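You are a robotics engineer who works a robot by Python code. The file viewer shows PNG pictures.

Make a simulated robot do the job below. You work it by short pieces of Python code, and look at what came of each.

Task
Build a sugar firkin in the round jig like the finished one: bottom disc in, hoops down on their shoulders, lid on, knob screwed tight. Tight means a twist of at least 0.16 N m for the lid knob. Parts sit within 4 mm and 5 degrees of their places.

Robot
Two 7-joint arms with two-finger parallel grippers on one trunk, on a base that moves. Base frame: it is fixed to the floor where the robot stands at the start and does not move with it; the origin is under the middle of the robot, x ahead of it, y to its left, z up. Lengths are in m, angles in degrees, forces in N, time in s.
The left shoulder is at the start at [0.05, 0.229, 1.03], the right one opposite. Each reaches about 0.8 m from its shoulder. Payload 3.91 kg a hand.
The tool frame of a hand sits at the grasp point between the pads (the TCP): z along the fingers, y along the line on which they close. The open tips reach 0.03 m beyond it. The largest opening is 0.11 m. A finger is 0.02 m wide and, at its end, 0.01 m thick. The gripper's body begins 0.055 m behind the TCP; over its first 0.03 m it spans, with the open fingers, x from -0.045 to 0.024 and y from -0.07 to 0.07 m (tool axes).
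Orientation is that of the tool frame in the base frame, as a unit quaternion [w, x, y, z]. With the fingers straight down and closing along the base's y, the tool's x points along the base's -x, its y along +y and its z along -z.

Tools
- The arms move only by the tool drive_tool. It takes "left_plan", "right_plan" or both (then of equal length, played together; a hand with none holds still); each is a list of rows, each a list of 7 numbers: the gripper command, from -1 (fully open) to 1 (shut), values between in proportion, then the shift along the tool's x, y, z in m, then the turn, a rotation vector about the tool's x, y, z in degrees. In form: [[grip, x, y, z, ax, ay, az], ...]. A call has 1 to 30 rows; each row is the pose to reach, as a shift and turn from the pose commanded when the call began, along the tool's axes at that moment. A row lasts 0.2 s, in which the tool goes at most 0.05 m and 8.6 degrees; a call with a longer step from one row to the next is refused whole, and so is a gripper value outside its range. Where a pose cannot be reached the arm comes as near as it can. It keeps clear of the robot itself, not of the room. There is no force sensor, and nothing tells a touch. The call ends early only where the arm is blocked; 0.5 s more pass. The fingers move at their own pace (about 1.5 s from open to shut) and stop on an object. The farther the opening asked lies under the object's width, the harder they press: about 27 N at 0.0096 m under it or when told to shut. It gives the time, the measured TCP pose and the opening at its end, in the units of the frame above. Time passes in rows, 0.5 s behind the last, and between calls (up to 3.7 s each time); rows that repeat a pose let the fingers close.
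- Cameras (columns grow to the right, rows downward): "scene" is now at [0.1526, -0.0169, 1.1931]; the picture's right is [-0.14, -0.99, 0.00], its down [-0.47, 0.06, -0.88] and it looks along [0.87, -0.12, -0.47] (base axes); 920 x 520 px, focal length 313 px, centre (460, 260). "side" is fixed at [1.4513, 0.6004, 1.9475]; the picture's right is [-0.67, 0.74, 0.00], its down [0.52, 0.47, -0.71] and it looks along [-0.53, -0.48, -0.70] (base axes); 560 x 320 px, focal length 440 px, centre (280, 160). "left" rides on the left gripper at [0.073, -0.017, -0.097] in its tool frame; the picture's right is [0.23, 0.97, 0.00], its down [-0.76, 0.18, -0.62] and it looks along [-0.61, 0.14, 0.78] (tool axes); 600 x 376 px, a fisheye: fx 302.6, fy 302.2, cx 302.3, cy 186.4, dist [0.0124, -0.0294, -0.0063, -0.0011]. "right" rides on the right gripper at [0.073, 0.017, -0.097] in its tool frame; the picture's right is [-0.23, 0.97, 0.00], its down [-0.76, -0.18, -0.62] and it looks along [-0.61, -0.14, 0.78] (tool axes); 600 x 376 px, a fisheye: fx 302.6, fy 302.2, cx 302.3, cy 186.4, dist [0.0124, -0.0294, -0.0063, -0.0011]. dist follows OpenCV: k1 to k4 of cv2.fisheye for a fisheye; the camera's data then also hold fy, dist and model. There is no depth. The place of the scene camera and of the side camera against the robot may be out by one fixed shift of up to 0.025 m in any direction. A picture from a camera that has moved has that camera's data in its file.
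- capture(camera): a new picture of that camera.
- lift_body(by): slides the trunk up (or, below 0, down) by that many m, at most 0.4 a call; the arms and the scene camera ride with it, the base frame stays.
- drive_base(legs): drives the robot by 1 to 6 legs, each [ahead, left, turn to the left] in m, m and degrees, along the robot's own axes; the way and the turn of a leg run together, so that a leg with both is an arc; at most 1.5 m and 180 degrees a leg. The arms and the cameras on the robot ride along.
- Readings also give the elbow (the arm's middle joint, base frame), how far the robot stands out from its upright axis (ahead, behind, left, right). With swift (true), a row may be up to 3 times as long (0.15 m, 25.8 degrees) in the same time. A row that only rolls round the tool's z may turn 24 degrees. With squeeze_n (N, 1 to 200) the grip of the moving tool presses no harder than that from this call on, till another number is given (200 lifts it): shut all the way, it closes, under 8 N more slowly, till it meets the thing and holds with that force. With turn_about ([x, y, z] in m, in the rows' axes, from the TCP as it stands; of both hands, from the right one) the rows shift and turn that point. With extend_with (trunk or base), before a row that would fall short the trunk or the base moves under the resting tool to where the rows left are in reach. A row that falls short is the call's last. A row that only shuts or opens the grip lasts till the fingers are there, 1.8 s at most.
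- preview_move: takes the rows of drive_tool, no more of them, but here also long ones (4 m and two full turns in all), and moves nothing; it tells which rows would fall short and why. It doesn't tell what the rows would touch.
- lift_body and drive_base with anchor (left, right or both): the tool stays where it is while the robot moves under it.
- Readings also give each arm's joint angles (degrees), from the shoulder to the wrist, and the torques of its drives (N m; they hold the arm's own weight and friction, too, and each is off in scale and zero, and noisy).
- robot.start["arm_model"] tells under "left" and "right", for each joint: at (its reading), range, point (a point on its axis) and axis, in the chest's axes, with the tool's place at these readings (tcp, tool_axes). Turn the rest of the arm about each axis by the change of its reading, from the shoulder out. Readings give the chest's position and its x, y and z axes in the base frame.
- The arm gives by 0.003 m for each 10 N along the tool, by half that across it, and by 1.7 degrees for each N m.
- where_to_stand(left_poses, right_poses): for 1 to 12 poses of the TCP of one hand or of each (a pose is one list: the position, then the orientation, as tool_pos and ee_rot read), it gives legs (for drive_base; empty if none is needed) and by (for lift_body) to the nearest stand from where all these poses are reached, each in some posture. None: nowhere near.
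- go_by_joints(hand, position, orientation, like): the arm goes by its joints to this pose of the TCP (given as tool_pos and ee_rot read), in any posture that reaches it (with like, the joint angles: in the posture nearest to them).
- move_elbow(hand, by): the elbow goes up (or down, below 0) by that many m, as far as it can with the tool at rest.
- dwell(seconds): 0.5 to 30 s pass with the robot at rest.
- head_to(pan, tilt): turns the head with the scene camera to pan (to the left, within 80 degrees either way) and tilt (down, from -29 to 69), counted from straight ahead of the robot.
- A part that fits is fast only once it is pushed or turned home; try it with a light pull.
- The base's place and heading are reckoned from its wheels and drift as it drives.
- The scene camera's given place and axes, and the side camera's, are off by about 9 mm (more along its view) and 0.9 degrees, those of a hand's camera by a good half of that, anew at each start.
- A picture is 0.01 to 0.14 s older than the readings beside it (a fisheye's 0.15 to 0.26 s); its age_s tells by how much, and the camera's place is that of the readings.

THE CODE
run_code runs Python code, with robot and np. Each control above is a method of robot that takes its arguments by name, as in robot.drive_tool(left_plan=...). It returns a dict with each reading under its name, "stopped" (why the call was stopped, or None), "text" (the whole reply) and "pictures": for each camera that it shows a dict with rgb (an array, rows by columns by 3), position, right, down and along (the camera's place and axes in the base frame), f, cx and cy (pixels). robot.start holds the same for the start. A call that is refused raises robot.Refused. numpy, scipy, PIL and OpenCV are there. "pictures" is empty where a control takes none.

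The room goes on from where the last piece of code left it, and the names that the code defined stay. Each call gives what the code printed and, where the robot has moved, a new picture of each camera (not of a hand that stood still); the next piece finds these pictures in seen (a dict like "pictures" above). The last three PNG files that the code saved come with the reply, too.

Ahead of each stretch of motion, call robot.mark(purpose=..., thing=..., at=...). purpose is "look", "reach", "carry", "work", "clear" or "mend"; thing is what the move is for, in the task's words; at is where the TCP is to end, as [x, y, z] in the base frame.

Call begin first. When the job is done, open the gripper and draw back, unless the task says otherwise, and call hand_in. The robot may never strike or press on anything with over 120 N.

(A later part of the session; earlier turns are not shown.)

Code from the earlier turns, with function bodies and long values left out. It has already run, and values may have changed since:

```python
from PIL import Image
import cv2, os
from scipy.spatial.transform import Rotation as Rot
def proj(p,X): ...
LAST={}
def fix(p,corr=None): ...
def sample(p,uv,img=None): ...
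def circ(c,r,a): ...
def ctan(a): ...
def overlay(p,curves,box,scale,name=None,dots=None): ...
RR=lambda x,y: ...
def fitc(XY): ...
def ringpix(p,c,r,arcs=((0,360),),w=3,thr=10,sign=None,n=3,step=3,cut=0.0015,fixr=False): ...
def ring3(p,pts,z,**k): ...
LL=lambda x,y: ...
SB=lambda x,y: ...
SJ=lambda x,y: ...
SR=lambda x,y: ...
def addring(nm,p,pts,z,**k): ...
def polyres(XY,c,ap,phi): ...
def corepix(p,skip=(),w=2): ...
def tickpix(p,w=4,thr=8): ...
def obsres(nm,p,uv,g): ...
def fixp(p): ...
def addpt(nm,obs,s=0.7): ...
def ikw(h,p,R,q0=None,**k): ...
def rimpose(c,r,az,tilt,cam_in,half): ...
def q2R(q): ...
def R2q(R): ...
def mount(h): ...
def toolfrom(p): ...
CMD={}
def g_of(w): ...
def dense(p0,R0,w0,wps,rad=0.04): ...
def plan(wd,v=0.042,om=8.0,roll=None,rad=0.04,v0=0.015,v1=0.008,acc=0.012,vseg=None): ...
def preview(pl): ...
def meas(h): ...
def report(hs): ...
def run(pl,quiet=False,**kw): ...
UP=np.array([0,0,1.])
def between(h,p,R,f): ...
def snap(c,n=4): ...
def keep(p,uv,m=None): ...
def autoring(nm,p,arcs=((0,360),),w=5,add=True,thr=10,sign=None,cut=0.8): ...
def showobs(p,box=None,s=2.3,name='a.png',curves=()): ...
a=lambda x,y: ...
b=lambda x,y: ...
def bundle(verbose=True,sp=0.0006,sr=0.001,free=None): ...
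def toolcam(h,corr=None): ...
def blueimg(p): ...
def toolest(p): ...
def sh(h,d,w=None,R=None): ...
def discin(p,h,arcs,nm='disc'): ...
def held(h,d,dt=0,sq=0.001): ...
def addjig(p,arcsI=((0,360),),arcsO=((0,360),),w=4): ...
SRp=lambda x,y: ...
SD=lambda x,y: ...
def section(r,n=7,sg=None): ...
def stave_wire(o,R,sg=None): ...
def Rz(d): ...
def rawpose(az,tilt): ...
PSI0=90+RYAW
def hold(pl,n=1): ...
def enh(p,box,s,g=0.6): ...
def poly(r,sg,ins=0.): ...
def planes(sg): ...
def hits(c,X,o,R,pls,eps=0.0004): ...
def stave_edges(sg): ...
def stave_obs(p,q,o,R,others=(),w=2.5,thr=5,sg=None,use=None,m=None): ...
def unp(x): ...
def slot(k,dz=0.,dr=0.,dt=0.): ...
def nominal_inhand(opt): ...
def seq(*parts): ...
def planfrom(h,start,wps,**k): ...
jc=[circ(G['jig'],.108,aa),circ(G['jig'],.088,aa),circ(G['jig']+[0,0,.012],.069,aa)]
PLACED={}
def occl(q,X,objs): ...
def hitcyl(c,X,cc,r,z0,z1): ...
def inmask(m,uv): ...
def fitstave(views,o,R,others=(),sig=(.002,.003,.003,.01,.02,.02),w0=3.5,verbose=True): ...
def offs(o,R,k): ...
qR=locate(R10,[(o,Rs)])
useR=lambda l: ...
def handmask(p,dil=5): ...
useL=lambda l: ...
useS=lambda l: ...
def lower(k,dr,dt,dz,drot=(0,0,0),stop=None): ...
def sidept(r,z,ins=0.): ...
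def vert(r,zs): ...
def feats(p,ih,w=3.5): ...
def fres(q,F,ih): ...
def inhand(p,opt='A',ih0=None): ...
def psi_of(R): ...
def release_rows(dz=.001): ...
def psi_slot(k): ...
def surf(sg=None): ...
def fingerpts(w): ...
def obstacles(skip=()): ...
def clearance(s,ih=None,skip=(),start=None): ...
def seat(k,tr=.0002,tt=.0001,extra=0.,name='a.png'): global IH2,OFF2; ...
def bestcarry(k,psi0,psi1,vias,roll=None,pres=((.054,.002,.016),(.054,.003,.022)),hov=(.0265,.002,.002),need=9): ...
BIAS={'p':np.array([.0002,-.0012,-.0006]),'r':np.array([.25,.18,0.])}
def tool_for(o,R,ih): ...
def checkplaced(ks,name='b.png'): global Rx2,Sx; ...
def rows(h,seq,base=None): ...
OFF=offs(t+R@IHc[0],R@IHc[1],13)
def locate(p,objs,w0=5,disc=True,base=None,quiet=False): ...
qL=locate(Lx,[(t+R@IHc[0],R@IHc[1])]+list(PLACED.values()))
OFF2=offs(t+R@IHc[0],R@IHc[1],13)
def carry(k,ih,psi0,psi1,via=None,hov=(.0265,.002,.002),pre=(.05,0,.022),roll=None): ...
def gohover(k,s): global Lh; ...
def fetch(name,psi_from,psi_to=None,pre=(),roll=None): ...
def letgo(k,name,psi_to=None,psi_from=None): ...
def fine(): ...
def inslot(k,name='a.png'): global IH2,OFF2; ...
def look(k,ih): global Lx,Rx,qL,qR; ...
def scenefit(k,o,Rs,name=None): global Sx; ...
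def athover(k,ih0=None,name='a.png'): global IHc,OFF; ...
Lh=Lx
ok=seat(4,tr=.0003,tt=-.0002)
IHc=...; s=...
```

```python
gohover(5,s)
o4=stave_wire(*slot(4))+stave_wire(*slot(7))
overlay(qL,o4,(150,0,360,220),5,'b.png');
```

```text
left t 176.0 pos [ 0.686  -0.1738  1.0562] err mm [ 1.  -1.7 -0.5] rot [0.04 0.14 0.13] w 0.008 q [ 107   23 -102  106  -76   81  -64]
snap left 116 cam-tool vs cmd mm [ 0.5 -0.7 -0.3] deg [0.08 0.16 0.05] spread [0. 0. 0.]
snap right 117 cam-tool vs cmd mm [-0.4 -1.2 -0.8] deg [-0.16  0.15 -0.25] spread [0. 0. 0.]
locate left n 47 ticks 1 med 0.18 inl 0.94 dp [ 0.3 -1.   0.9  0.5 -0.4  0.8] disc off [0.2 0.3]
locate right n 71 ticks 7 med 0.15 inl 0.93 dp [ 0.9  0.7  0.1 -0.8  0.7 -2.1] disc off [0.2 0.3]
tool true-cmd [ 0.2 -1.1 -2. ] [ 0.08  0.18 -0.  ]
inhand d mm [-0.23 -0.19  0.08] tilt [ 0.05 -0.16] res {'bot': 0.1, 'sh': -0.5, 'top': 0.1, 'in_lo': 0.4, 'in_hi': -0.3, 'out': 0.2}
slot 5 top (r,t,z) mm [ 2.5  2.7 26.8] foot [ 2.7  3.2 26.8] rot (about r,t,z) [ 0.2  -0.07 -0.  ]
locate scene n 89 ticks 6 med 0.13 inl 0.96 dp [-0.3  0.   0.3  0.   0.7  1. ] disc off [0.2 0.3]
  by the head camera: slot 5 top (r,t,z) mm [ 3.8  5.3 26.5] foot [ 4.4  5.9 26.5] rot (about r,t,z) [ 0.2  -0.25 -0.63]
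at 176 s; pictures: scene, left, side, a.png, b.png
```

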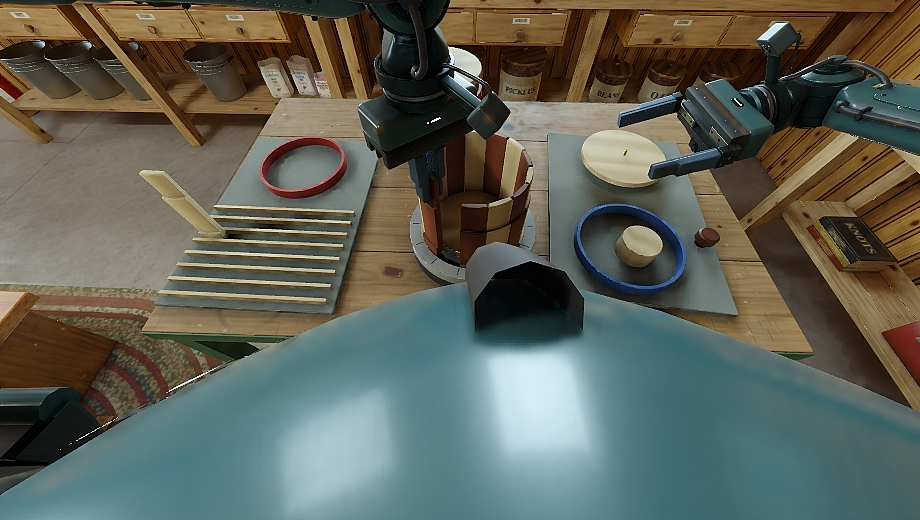

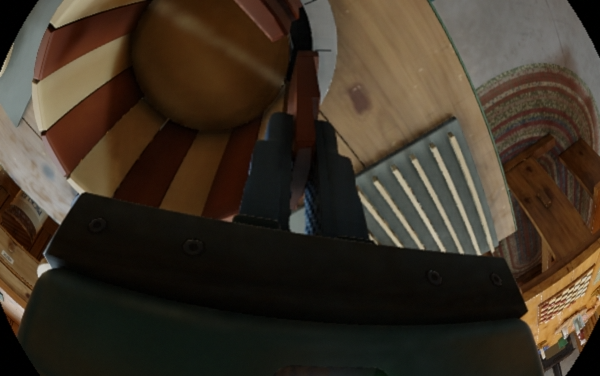

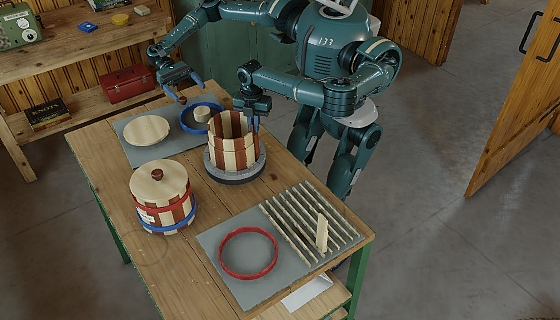

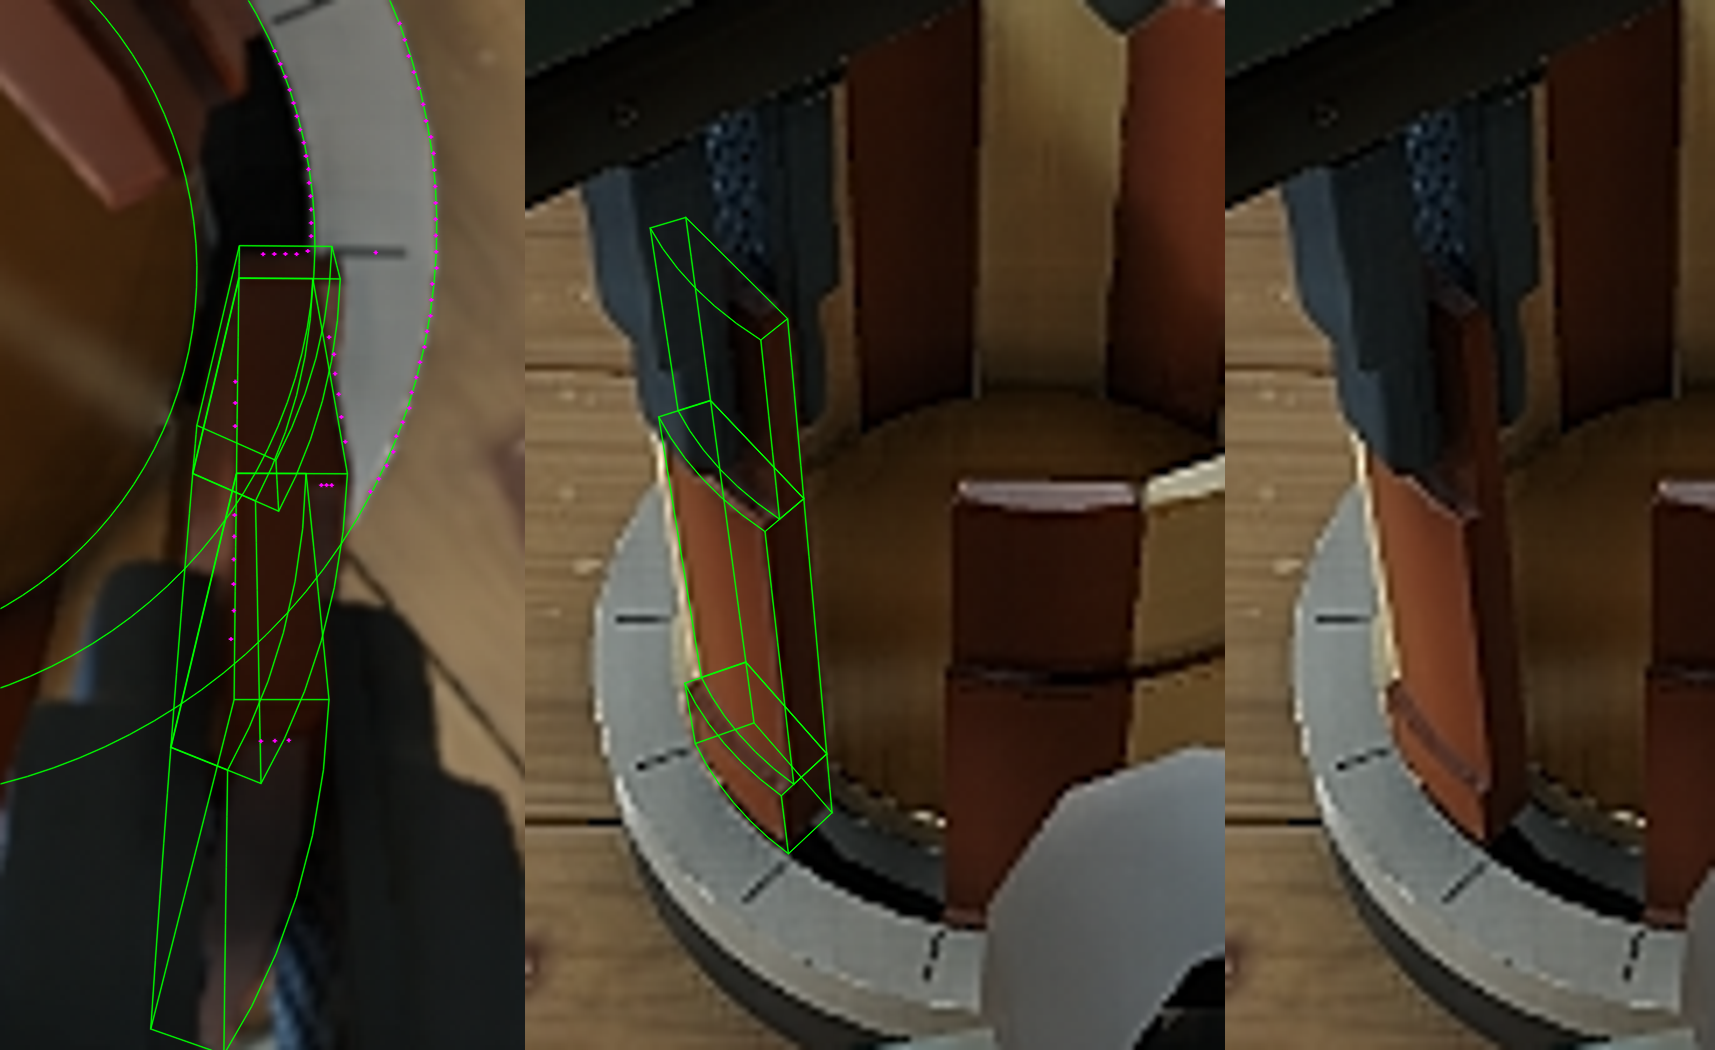

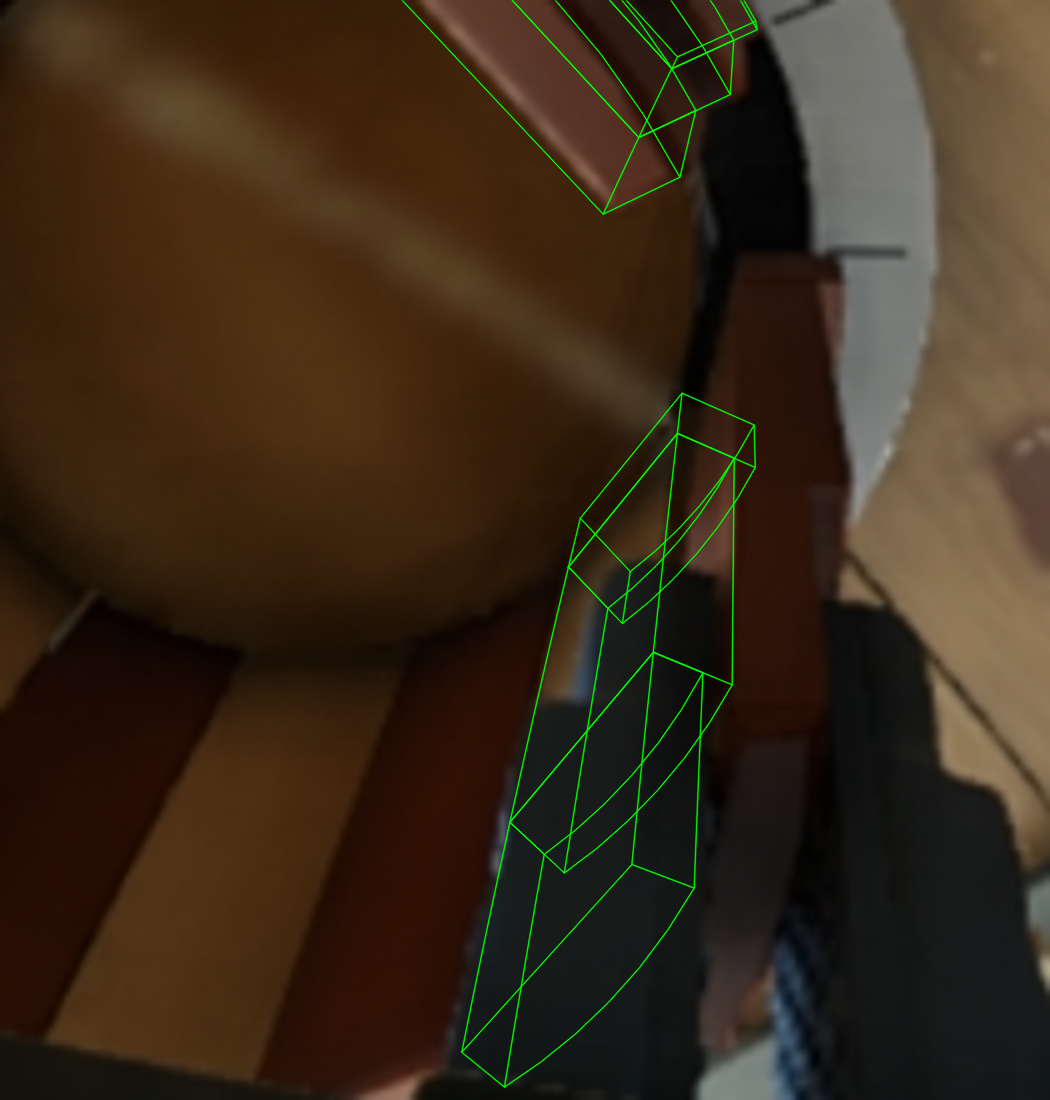

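```python
ok=seat(5,tr=.0003,tt=-.0002); print(ok)
if ok:
    OFF2=(OFF2[0]+[0,.0004,0],OFF2[1]+[0,.0004,0],OFF2[2])
    letgo(5,'C0'); checkplaced([5,7]); Lg=snap('left',8); IHc=inhand(Lg)
    qS=fixp(Sx); Image.fromarray(np.hstack([overlay(qS,stave_wire(*slot(5))+stave_wire(*slot(7)),(410,170,495,285),9),overlay(qS,[],(410,170,495,285),9)])).save('c.png')
```

```text
left t 177.7 pos [ 0.6883 -0.1735  1.0295] err mm [-0.6 -0.7 -0.5] rot [0.18 0.06 0.13] w 0.008 q [ 104   23 -104  106  -79   79  -64]
snap left 119 cam-tool vs cmd mm [ 0.5 -1.6 -1.1] deg [0.12 0.08 0.02] spread [0. 0. 0.]
snap right 120 cam-tool vs cmd mm [-0.2 -1.3 -1. ] deg [-0.15  0.16 -0.25] spread [0. 0. 0.]
locate left n 49 ticks 1 med 0.17 inl 0.96 dp [ 0.1  1.1  0.2 -0.9  0.3 -0.2] disc off [0.2 0.3]
locate right n 74 ticks 7 med 0.15 inl 0.95 dp [ 0.5  0.7  0.  -0.5  0.8 -1.7] disc off [0.2 0.3]
tool true-cmd [ 0.8 -0.3 -0.3] [0.15 0.04 0.04]
slip px {'bot': -0.0, 'sh': -0.0, 'top': 0.0, 'in_lo': 0.0, 'in_hi': 0.0, 'out': 0.0}
slot 5 top (r,t,z) mm [ 0.6 -1.4  1.7] foot [ 0.9 -1.3  1.7] rot (about r,t,z) [ 0.04 -0.08  0.04]
True
fetch clearance 8 19
left t 182.4 pos [0.8103 0.2097 1.0119] err mm [-0.7 -0.3 -0.1] rot [-0.07  0.09  0.15] w 0.008 q [ 105   71 -111   90  -85   84  -76]
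snap right 122 cam-tool vs cmd mm [-0.4 -1.3 -0.9] deg [-0.15  0.15 -0.25] spread [0. 0. 0.]
locate right n 77 ticks 7 med 0.09 inl 0.96 dp [ 0.4  0.5  0.4 -0.6  1.6 -1.3] disc off [0.2 0.3]
locate scene n 115 ticks 6 med 0.15 inl 0.93 dp [-0.2 -0.   0.2 -0.   0.6  0.2] disc off [-0.1  0.3]
slot 5 top (r,t,z) mm [ 0.  -0.4  0.2] foot [ 0.7 -1.   0.2] rot (about r,t,z) [-0.25 -0.28  0.06]
slot 7 top (r,t,z) mm [0.3 0.6 0.2] foot [-0.8 -0.5  0.2] rot (about r,t,z) [-0.41  0.41 -0.04]
snap left 124 cam-tool vs cmd mm [-0.9 -0.3  0.7] deg [ 0.14 -0.04  0.16] spread [0. 0. 0.]
inhand d mm [-0.03  0.03  0.56] tilt [ 0.01 -0.07] res {'bot': -0.0, 'sh': 0.2, 'top': -0.1, 'in_lo': -0.1, 'in_hi': -0.1, 'out': 0.4}
at 182 s; pictures: scene, left, side, a.png, b.png, c.png
```

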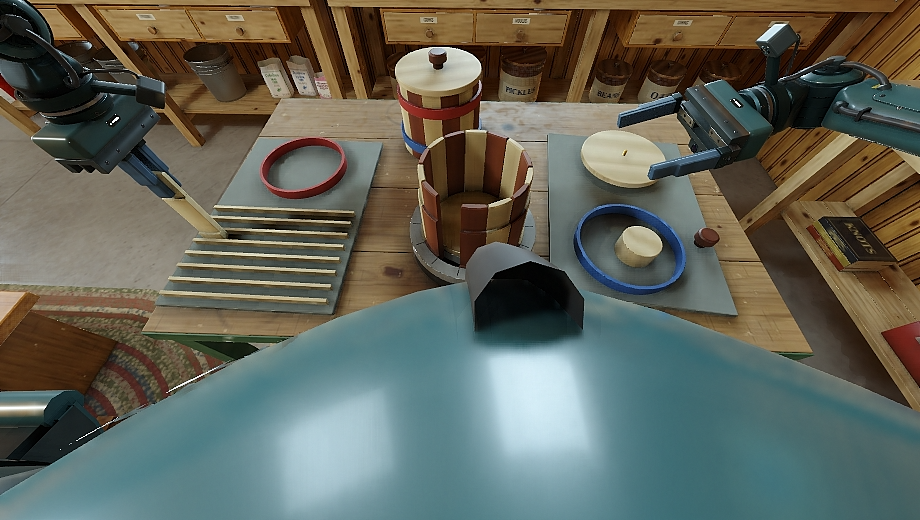

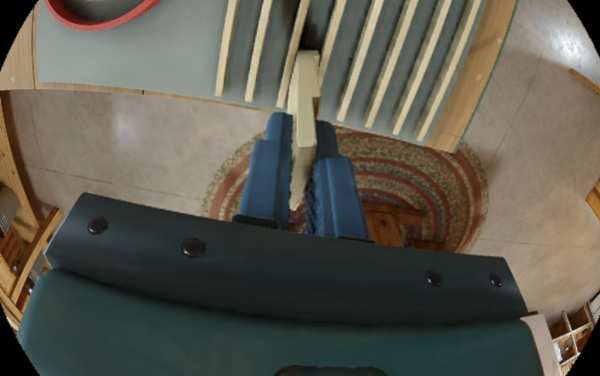

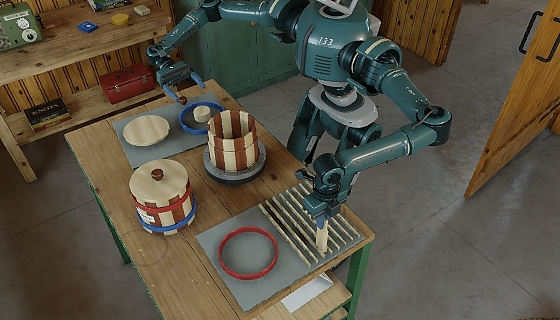

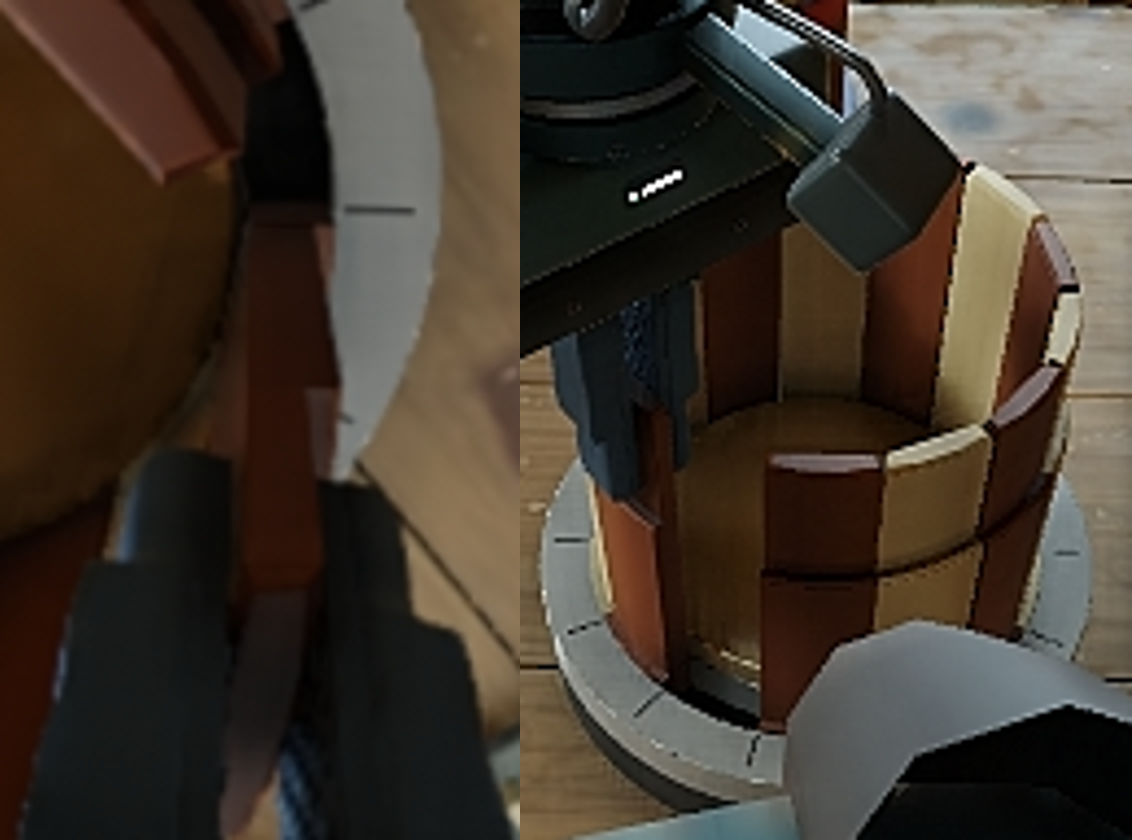

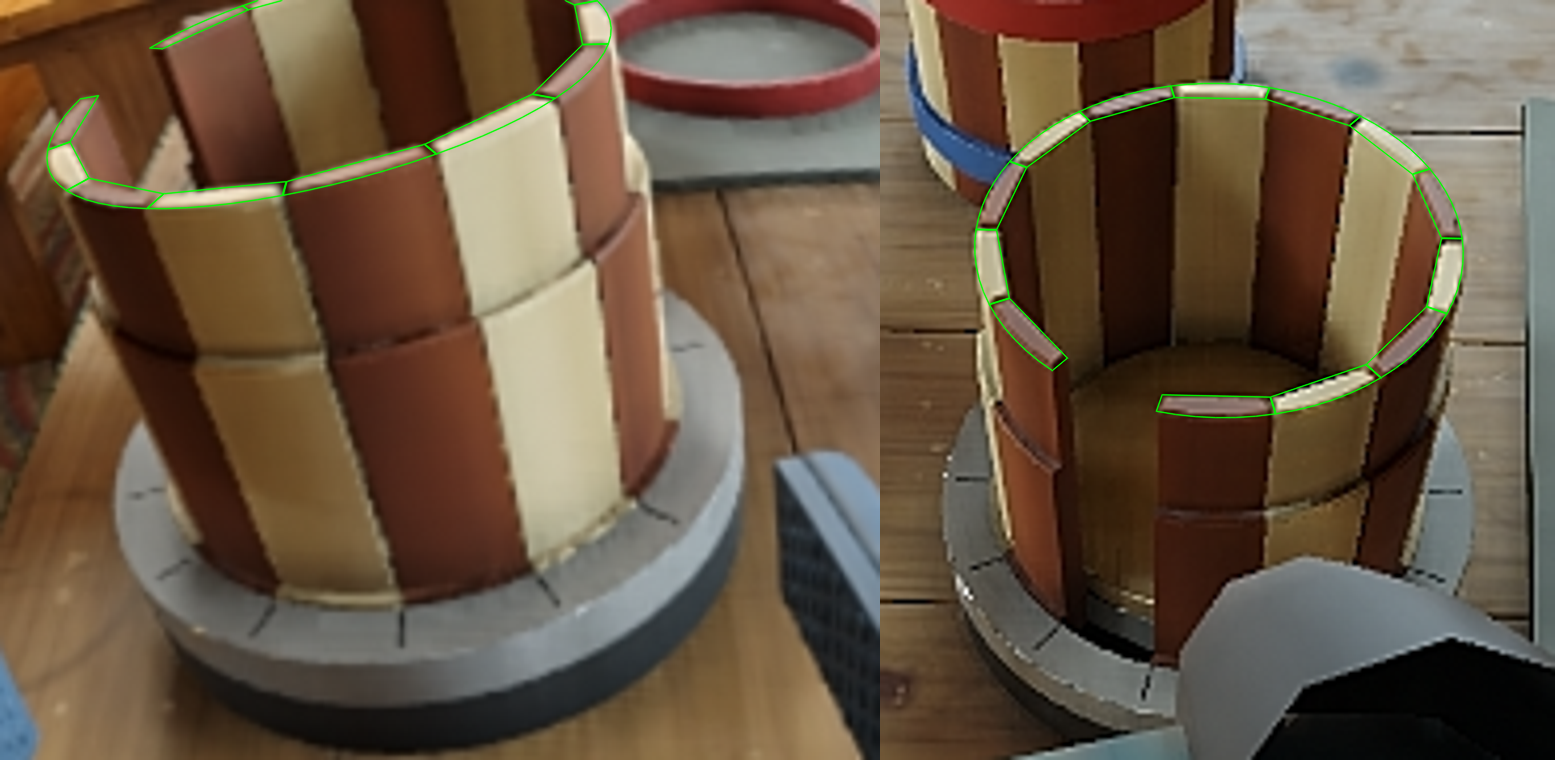

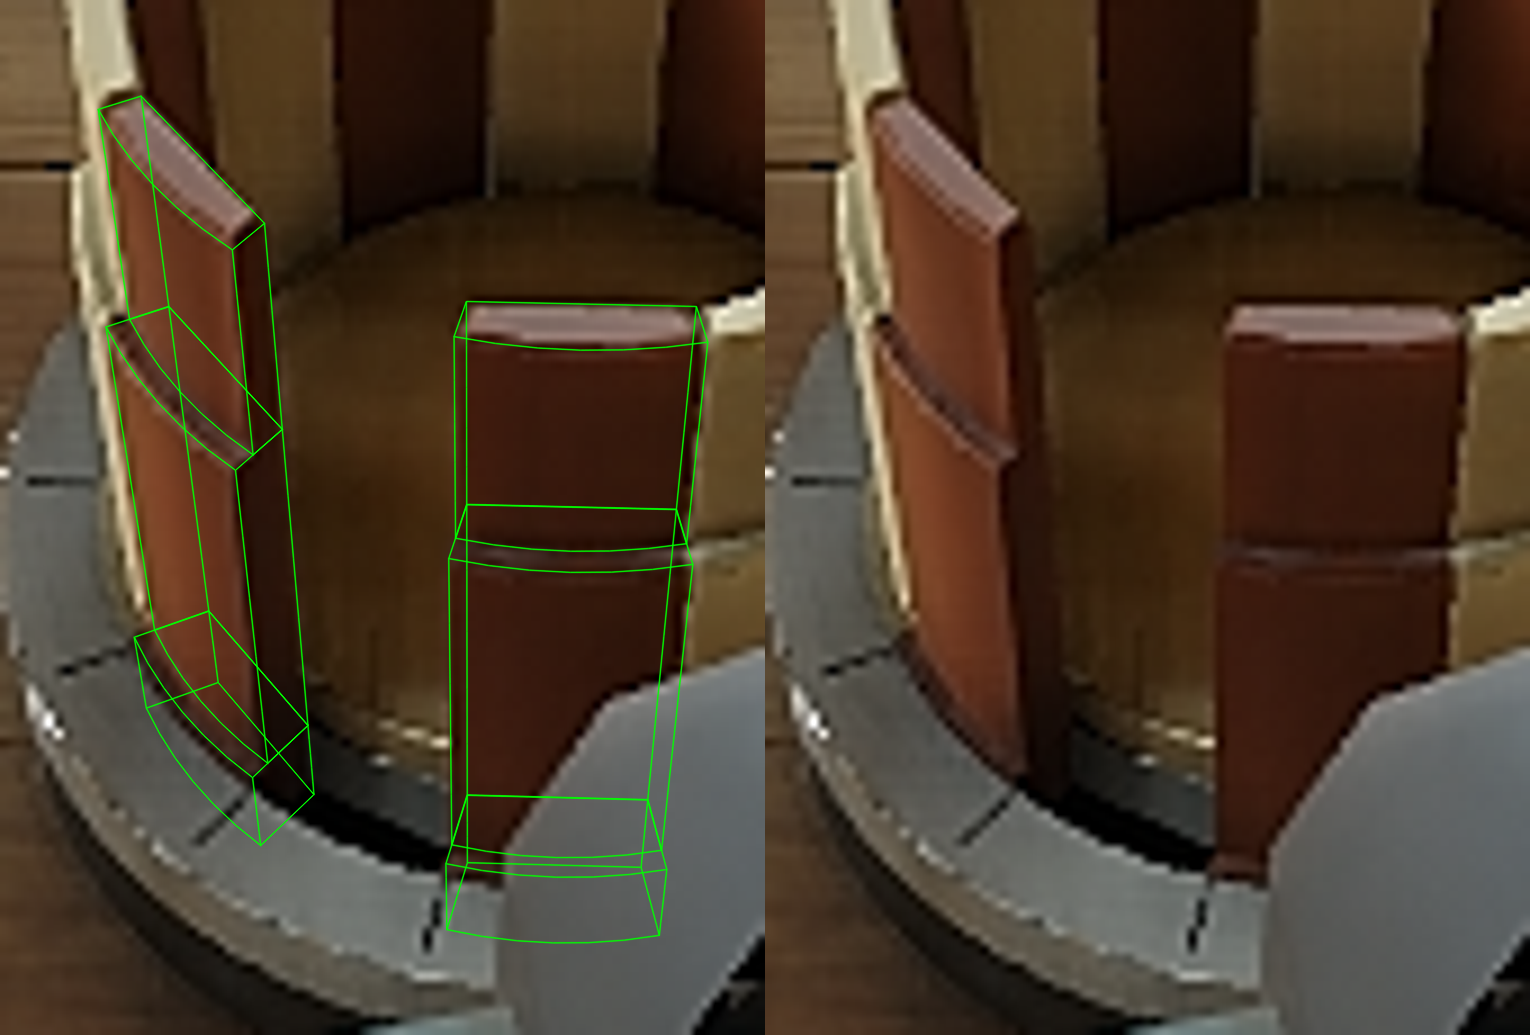

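```python
s=bestcarry(6,PSI0,psi_slot(6),[[],[(0.63,-0.10)]],hov=(.027,.015,-.0003),pres=((.036,.04,-.001),(.036,.045,-.004)))
gohover(6,s)
```

```text
via [] pre (0.036, 0.04, -0.001) clear [334 327 299 264 227 190 155 120  88  59  35  22  18  15  10   6]
left t 186.1 pos [ 0.6521 -0.1858  1.0551] err mm [ 1.1 -1.2 -1.3] rot [-0.05  0.23  0.25] w 0.008 q [ 108   21 -102  111  -76   79  -31]
snap left 125 cam-tool vs cmd mm [ 0.2 -1.2 -0.4] deg [0.09 0.23 0.24] spread [0. 0. 0.]
snap right 126 cam-tool vs cmd mm [-0.4 -1.3 -0.8] deg [-0.15  0.14 -0.25] spread [0. 0. 0.]
locate left n 20 ticks 1 med 0.25 inl 0.80 dp [ 0.4  0.   0.  -0.   0.4  0.1] disc off [0.2 0.3]
locate right n 74 ticks 7 med 0.16 inl 0.92 dp [ 0.5  0.5  0.2 -0.9  1.4 -1.6] disc off [0.2 0.3]
tool true-cmd [ 0.1 -0.9 -0.9] [0.1  0.25 0.24]
inhand d mm [-0.08 -0.09  0.56] tilt [ 0.04 -0.05] res {'bot': -0.0, 'sh': 0.1, 'top': -0.1, 'in_lo': 0.1, 'in_hi': -0.2, 'out': 0.3}
slot 6 top (r,t,z) mm [15.1 -0.3 27.1] foot [15.5 -0.2 27.1] rot (about r,t,z) [ 0.06 -0.17  0.24]
locate scene n 72 ticks 4 med 0.15 inl 0.94 dp [ 0.1 -0.1  1.  -0.1  0.4  1.6] disc off [0.2 0.3]
  by the head camera: slot 6 top (r,t,z) mm [15.5 -0.  26.6] foot [16.3 -0.  26.6] rot (about r,t,z) [-0.01 -0.31  0.24]
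at 186 s; pictures: scene, left, side, a.png
```

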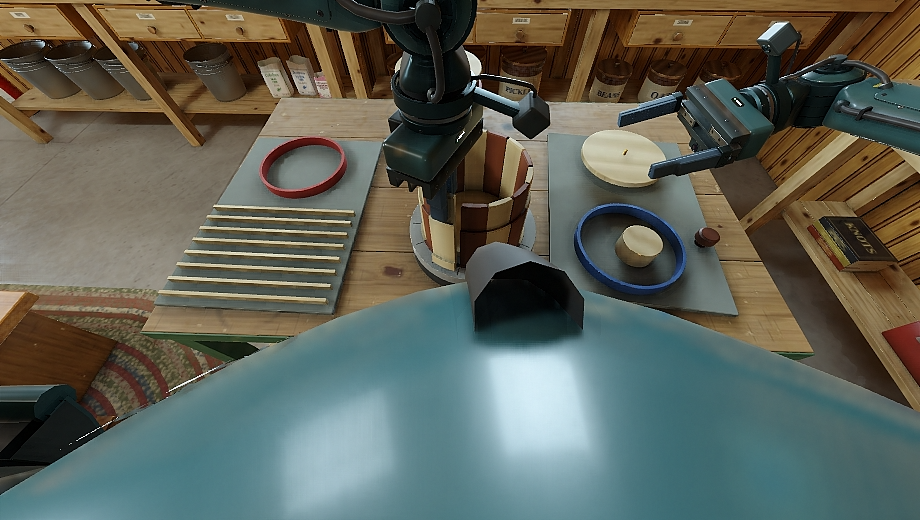

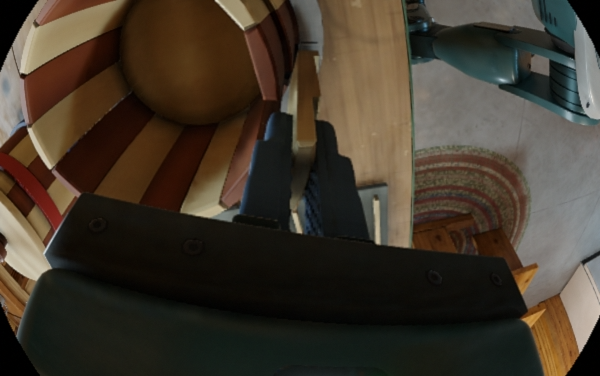

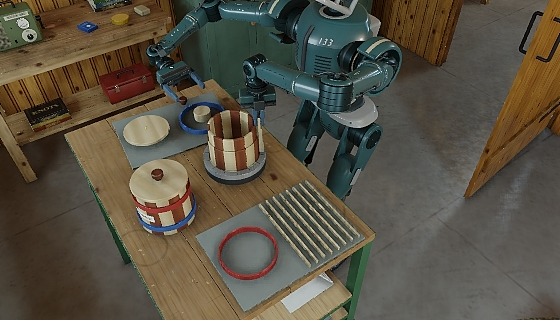

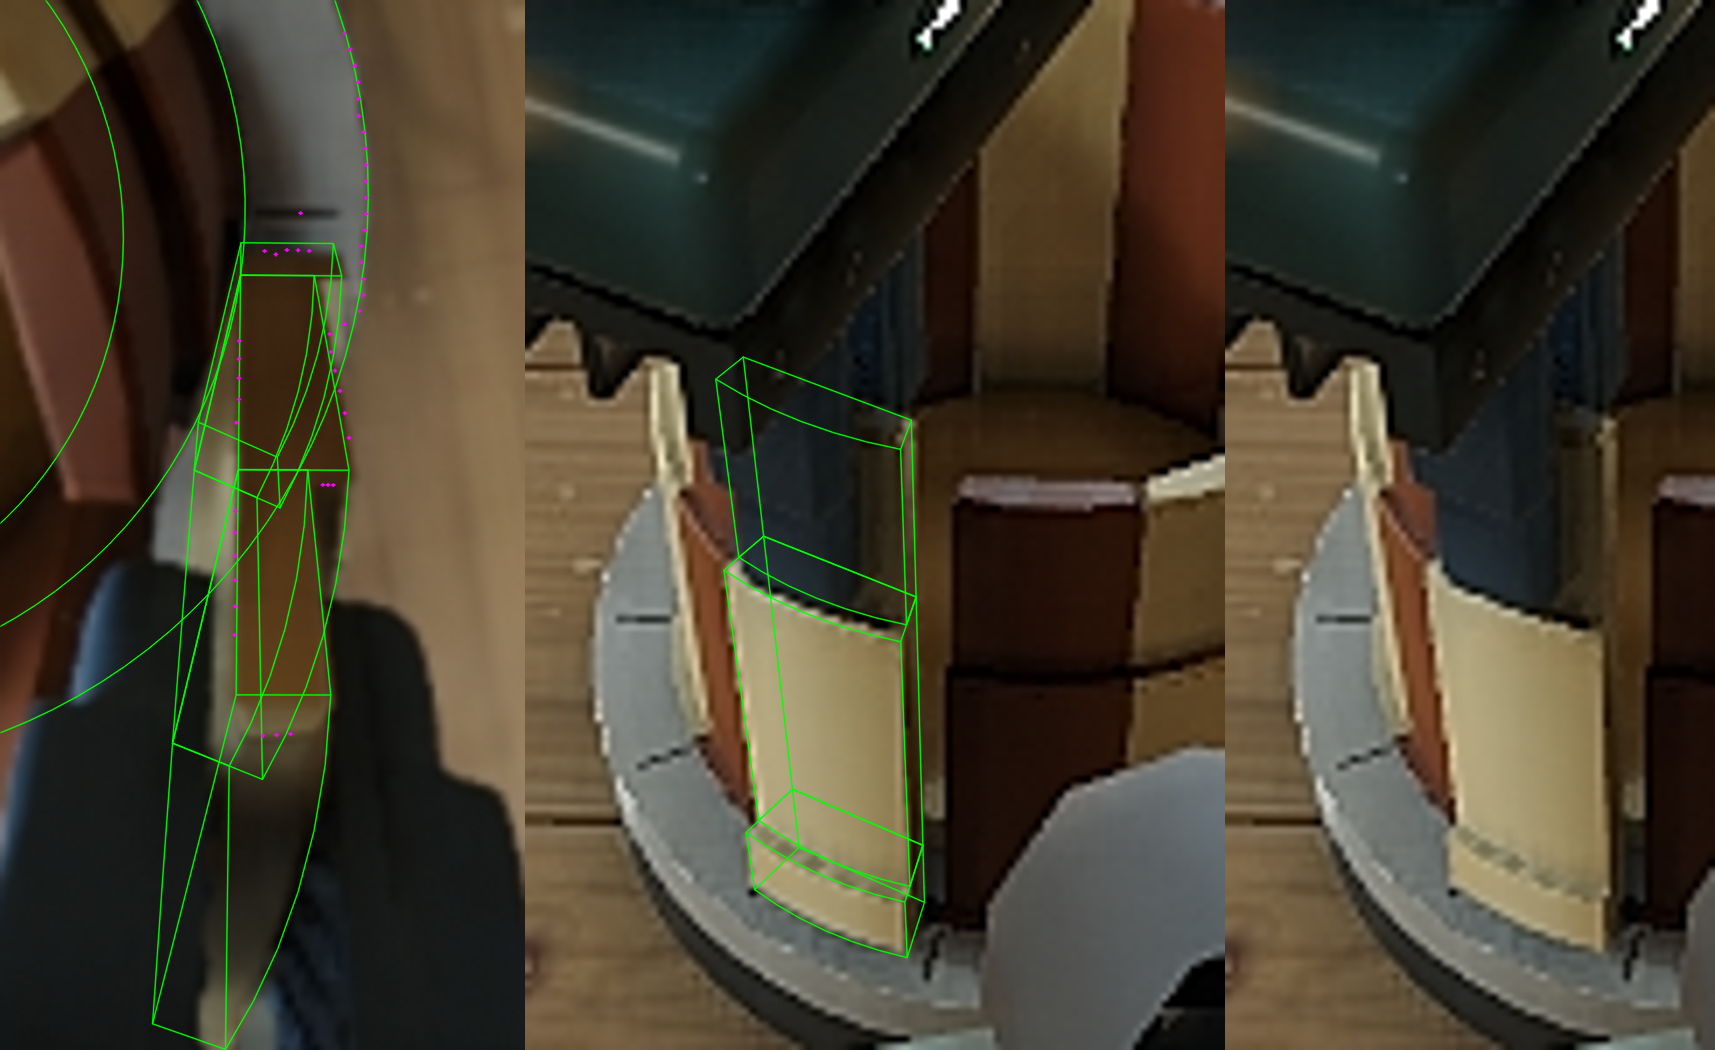

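```python
s_,Rs=slot(6); p0,R0=CMD['left']; R1=Rz(-.2)@R0
s=[(p0+Rs@[-d,0,-z],R1,0.) for d,z in((.004,0),(.008,.0002),(.0115,.0005),(.0137,.001),(.0147,.0017))]
robot.mark(purpose='carry',thing='stave',at=[float(x) for x in s[-1][0]-.025*UP])
run(hold({'left':s},2))
t,R=look(6,IHc); o=t+R@IHc[0]; Rs=R@IHc[1]; OFF=offs(o,Rs,6); qS=scenefit(6,o,Rs)
q,F=feats(Lx,IHc); r=fres(q,F,IHc); q,F=feats(Lh,IHc); r0=fres(q,F,IHc); print({k_:round(r[k_]-r0[k_],1) for k_ in r})
cur=stave_wire(o,Rs); tops=[stave_wire(*PLACED[k])[-5] for k in PLACED]
Image.fromarray(np.hstack([overlay(qL,cur+jc+tops,(235,0,355,210),5,dots=Lx['dots']),overlay(qS,cur,(410,170,495,287),9)[:1050],overlay(qS,[],(420,170,475,287),9)[:1050]])).save('a.png')
```

```text
left t 187.6 pos [ 0.6622 -0.1941  1.0531] err mm [-0.4 -0.4 -1.6] rot [-0.05  0.23 -0.06] w 0.008 q [ 108   19 -103  108  -76   79  -34]
snap left 128 cam-tool vs cmd mm [ 0.  -0.7 -1.8] deg [-0.02  0.13  0.02] spread [0. 0. 0.]
snap right 129 cam-tool vs cmd mm [-0.3 -1.3 -0.8] deg [-0.15  0.15 -0.25] spread [0. 0. 0.]
locate left n 34 ticks 1 med 0.11 inl 1.00 dp [ 0.2  0.2  0.  -0.3  0.3  0.1] disc off [0.2 0.3]
locate right n 73 ticks 7 med 0.16 inl 0.92 dp [ 0.6  0.5  0.1 -1.   1.  -2. ] disc off [0.2 0.3]
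tool true-cmd [-0.2 -0.4 -1.4] [-0.    0.14  0.02]
slot 6 top (r,t,z) mm [ 0.9 -0.5 24.9] foot [ 1.  -0.4 24.9] rot (about r,t,z) [ 0.06 -0.02 -0.18]
locate scene n 72 ticks 4 med 0.16 inl 0.94 dp [-0.1 -0.2  0.7 -0.2  0.6  2. ] disc off [0.2 0.3]
  by the head camera: slot 6 top (r,t,z) mm [ 1.7 -0.2 24.7] foot [ 2.1 -0.2 24.7] rot (about r,t,z) [-0.03 -0.16 -0.16]
{'bot': -1.6, 'sh': 0.0, 'top': 0.0, 'in_lo': nan, 'in_hi': 0.0, 'out': -0.1}
at 188 s; pictures: scene, left, side, a.png
```

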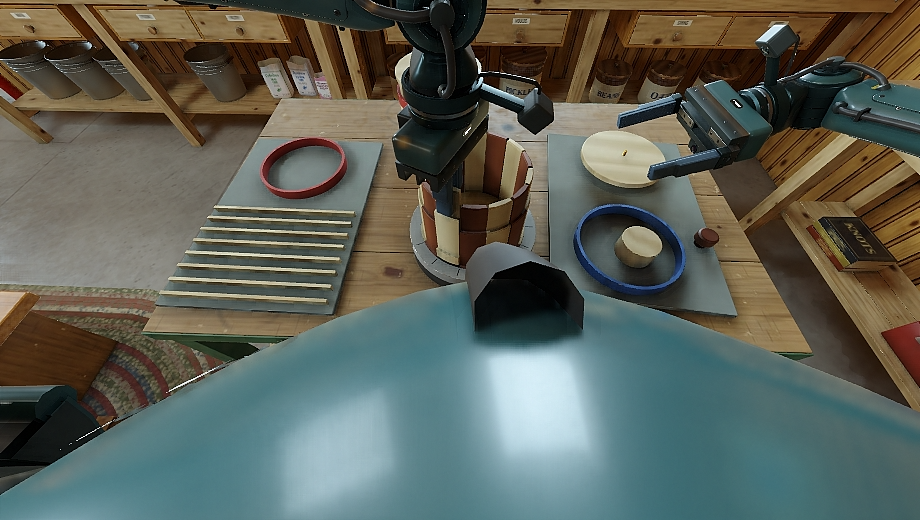

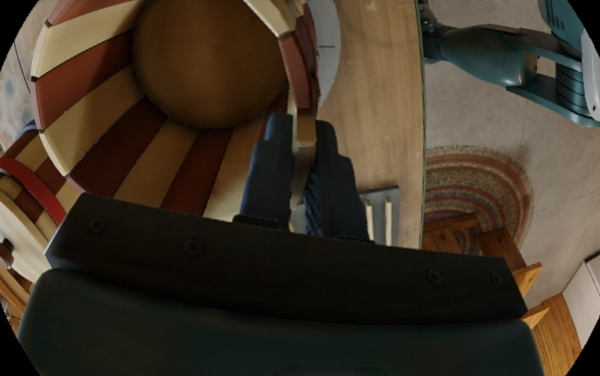

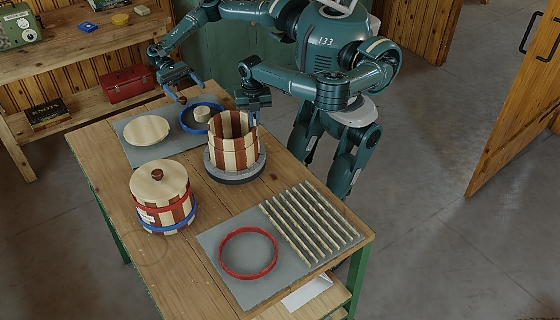

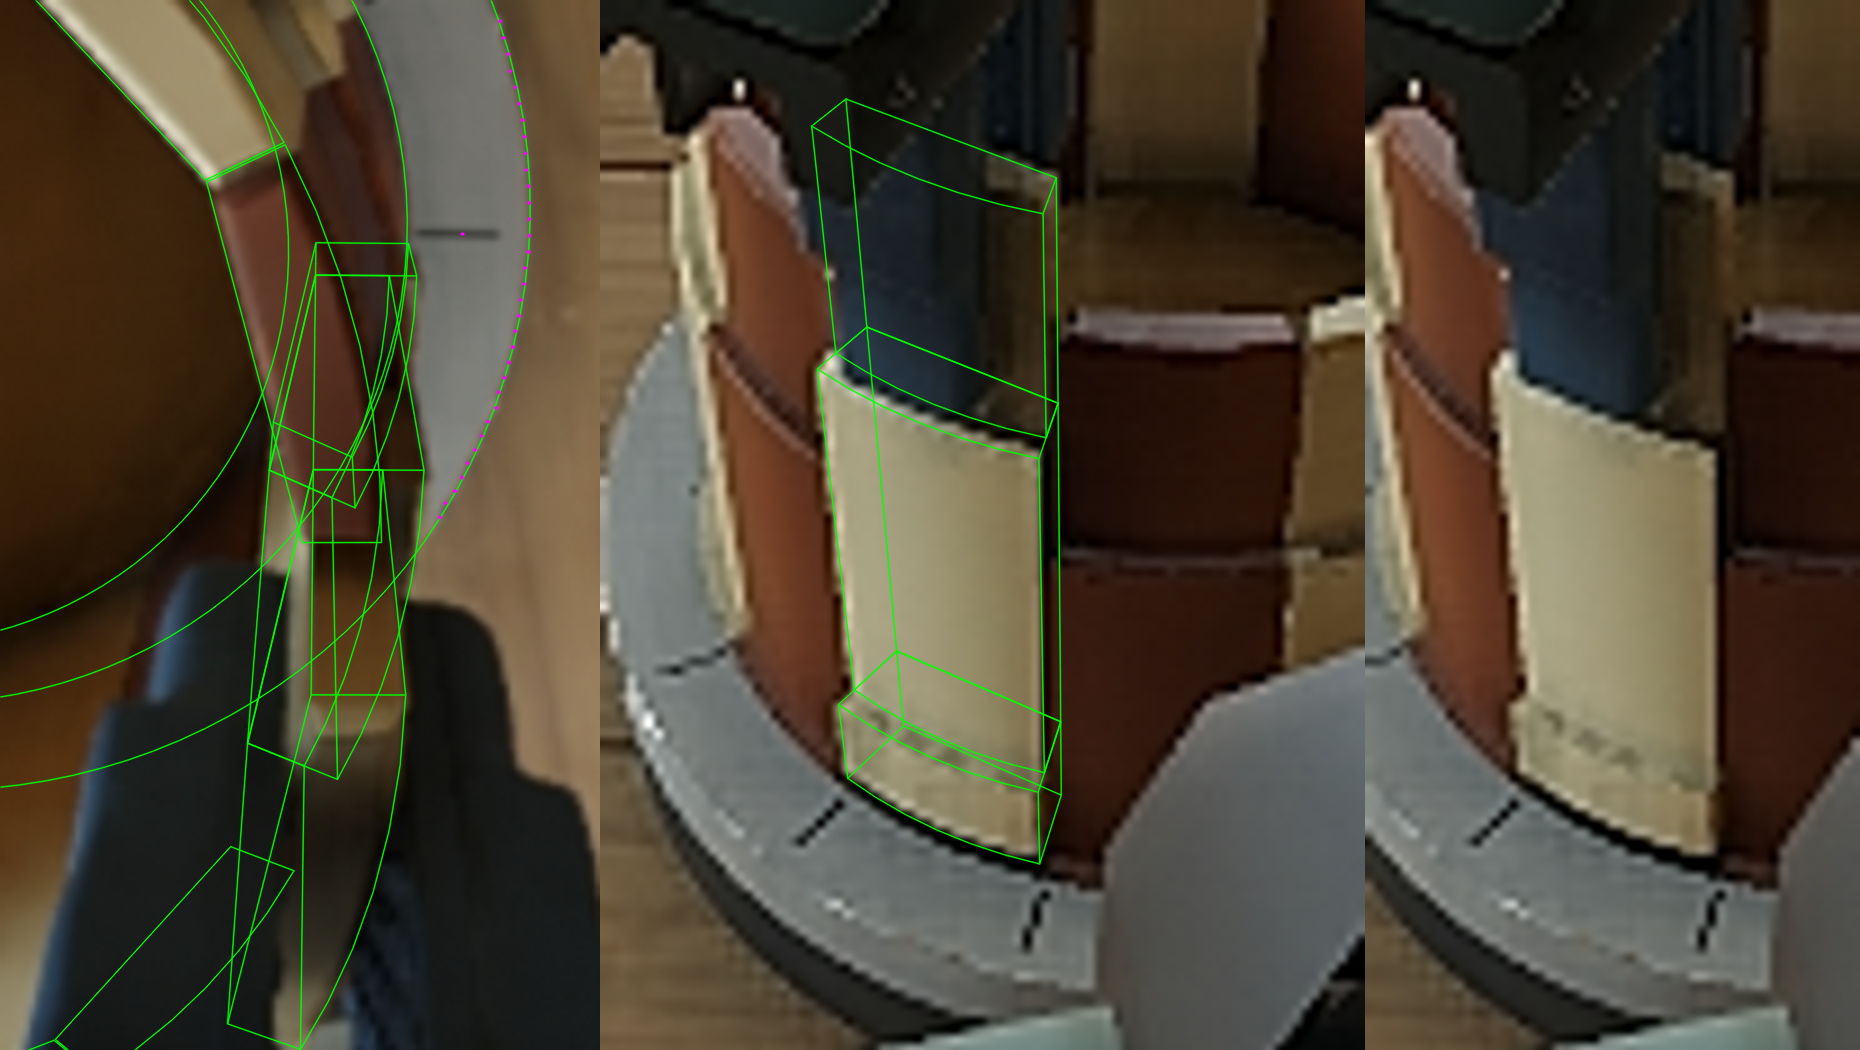

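```python
ok=seat(6,tr=.0002,tt=-.0003); print(ok)
```

```text
left t 189.4 pos [ 0.6628 -0.1957  1.0302] err mm [-0.3 -1.4  0.4] rot [ 0.    0.13 -0.06] w 0.008 q [ 106   19 -105  108  -78   77  -33]
snap left 131 cam-tool vs cmd mm [-0.  -0.8 -0.6] deg [0.1  0.22 0.01] spread [0. 0. 0.]
snap right 132 cam-tool vs cmd mm [-0.3 -1.3 -0.9] deg [-0.15  0.15 -0.25] spread [0. 0. 0.]
locate left n 35 ticks 1 med 0.15 inl 0.94 dp [-0.3  0.   0.1  0.  -0.4  0.1] disc off [0.2 0.3]
locate right n 74 ticks 7 med 0.16 inl 0.92 dp [ 0.6  0.6  0.1 -0.8  1.  -1.7] disc off [0.2 0.3]
tool true-cmd [ 0.3 -1.2 -0.5] [ 0.09  0.21 -0.01]
slip px {'bot': nan, 'sh': -0.1, 'top': 0.1, 'in_lo': 1.1, 'in_hi': 0.2, 'out': nan}
slot 6 top (r,t,z) mm [-0.7 -0.1  0.9] foot [-0.4  0.   0.9] rot (about r,t,z) [ 0.03 -0.13 -0.21]
True
at 189 s; pictures: scene, left, side, a.png
```

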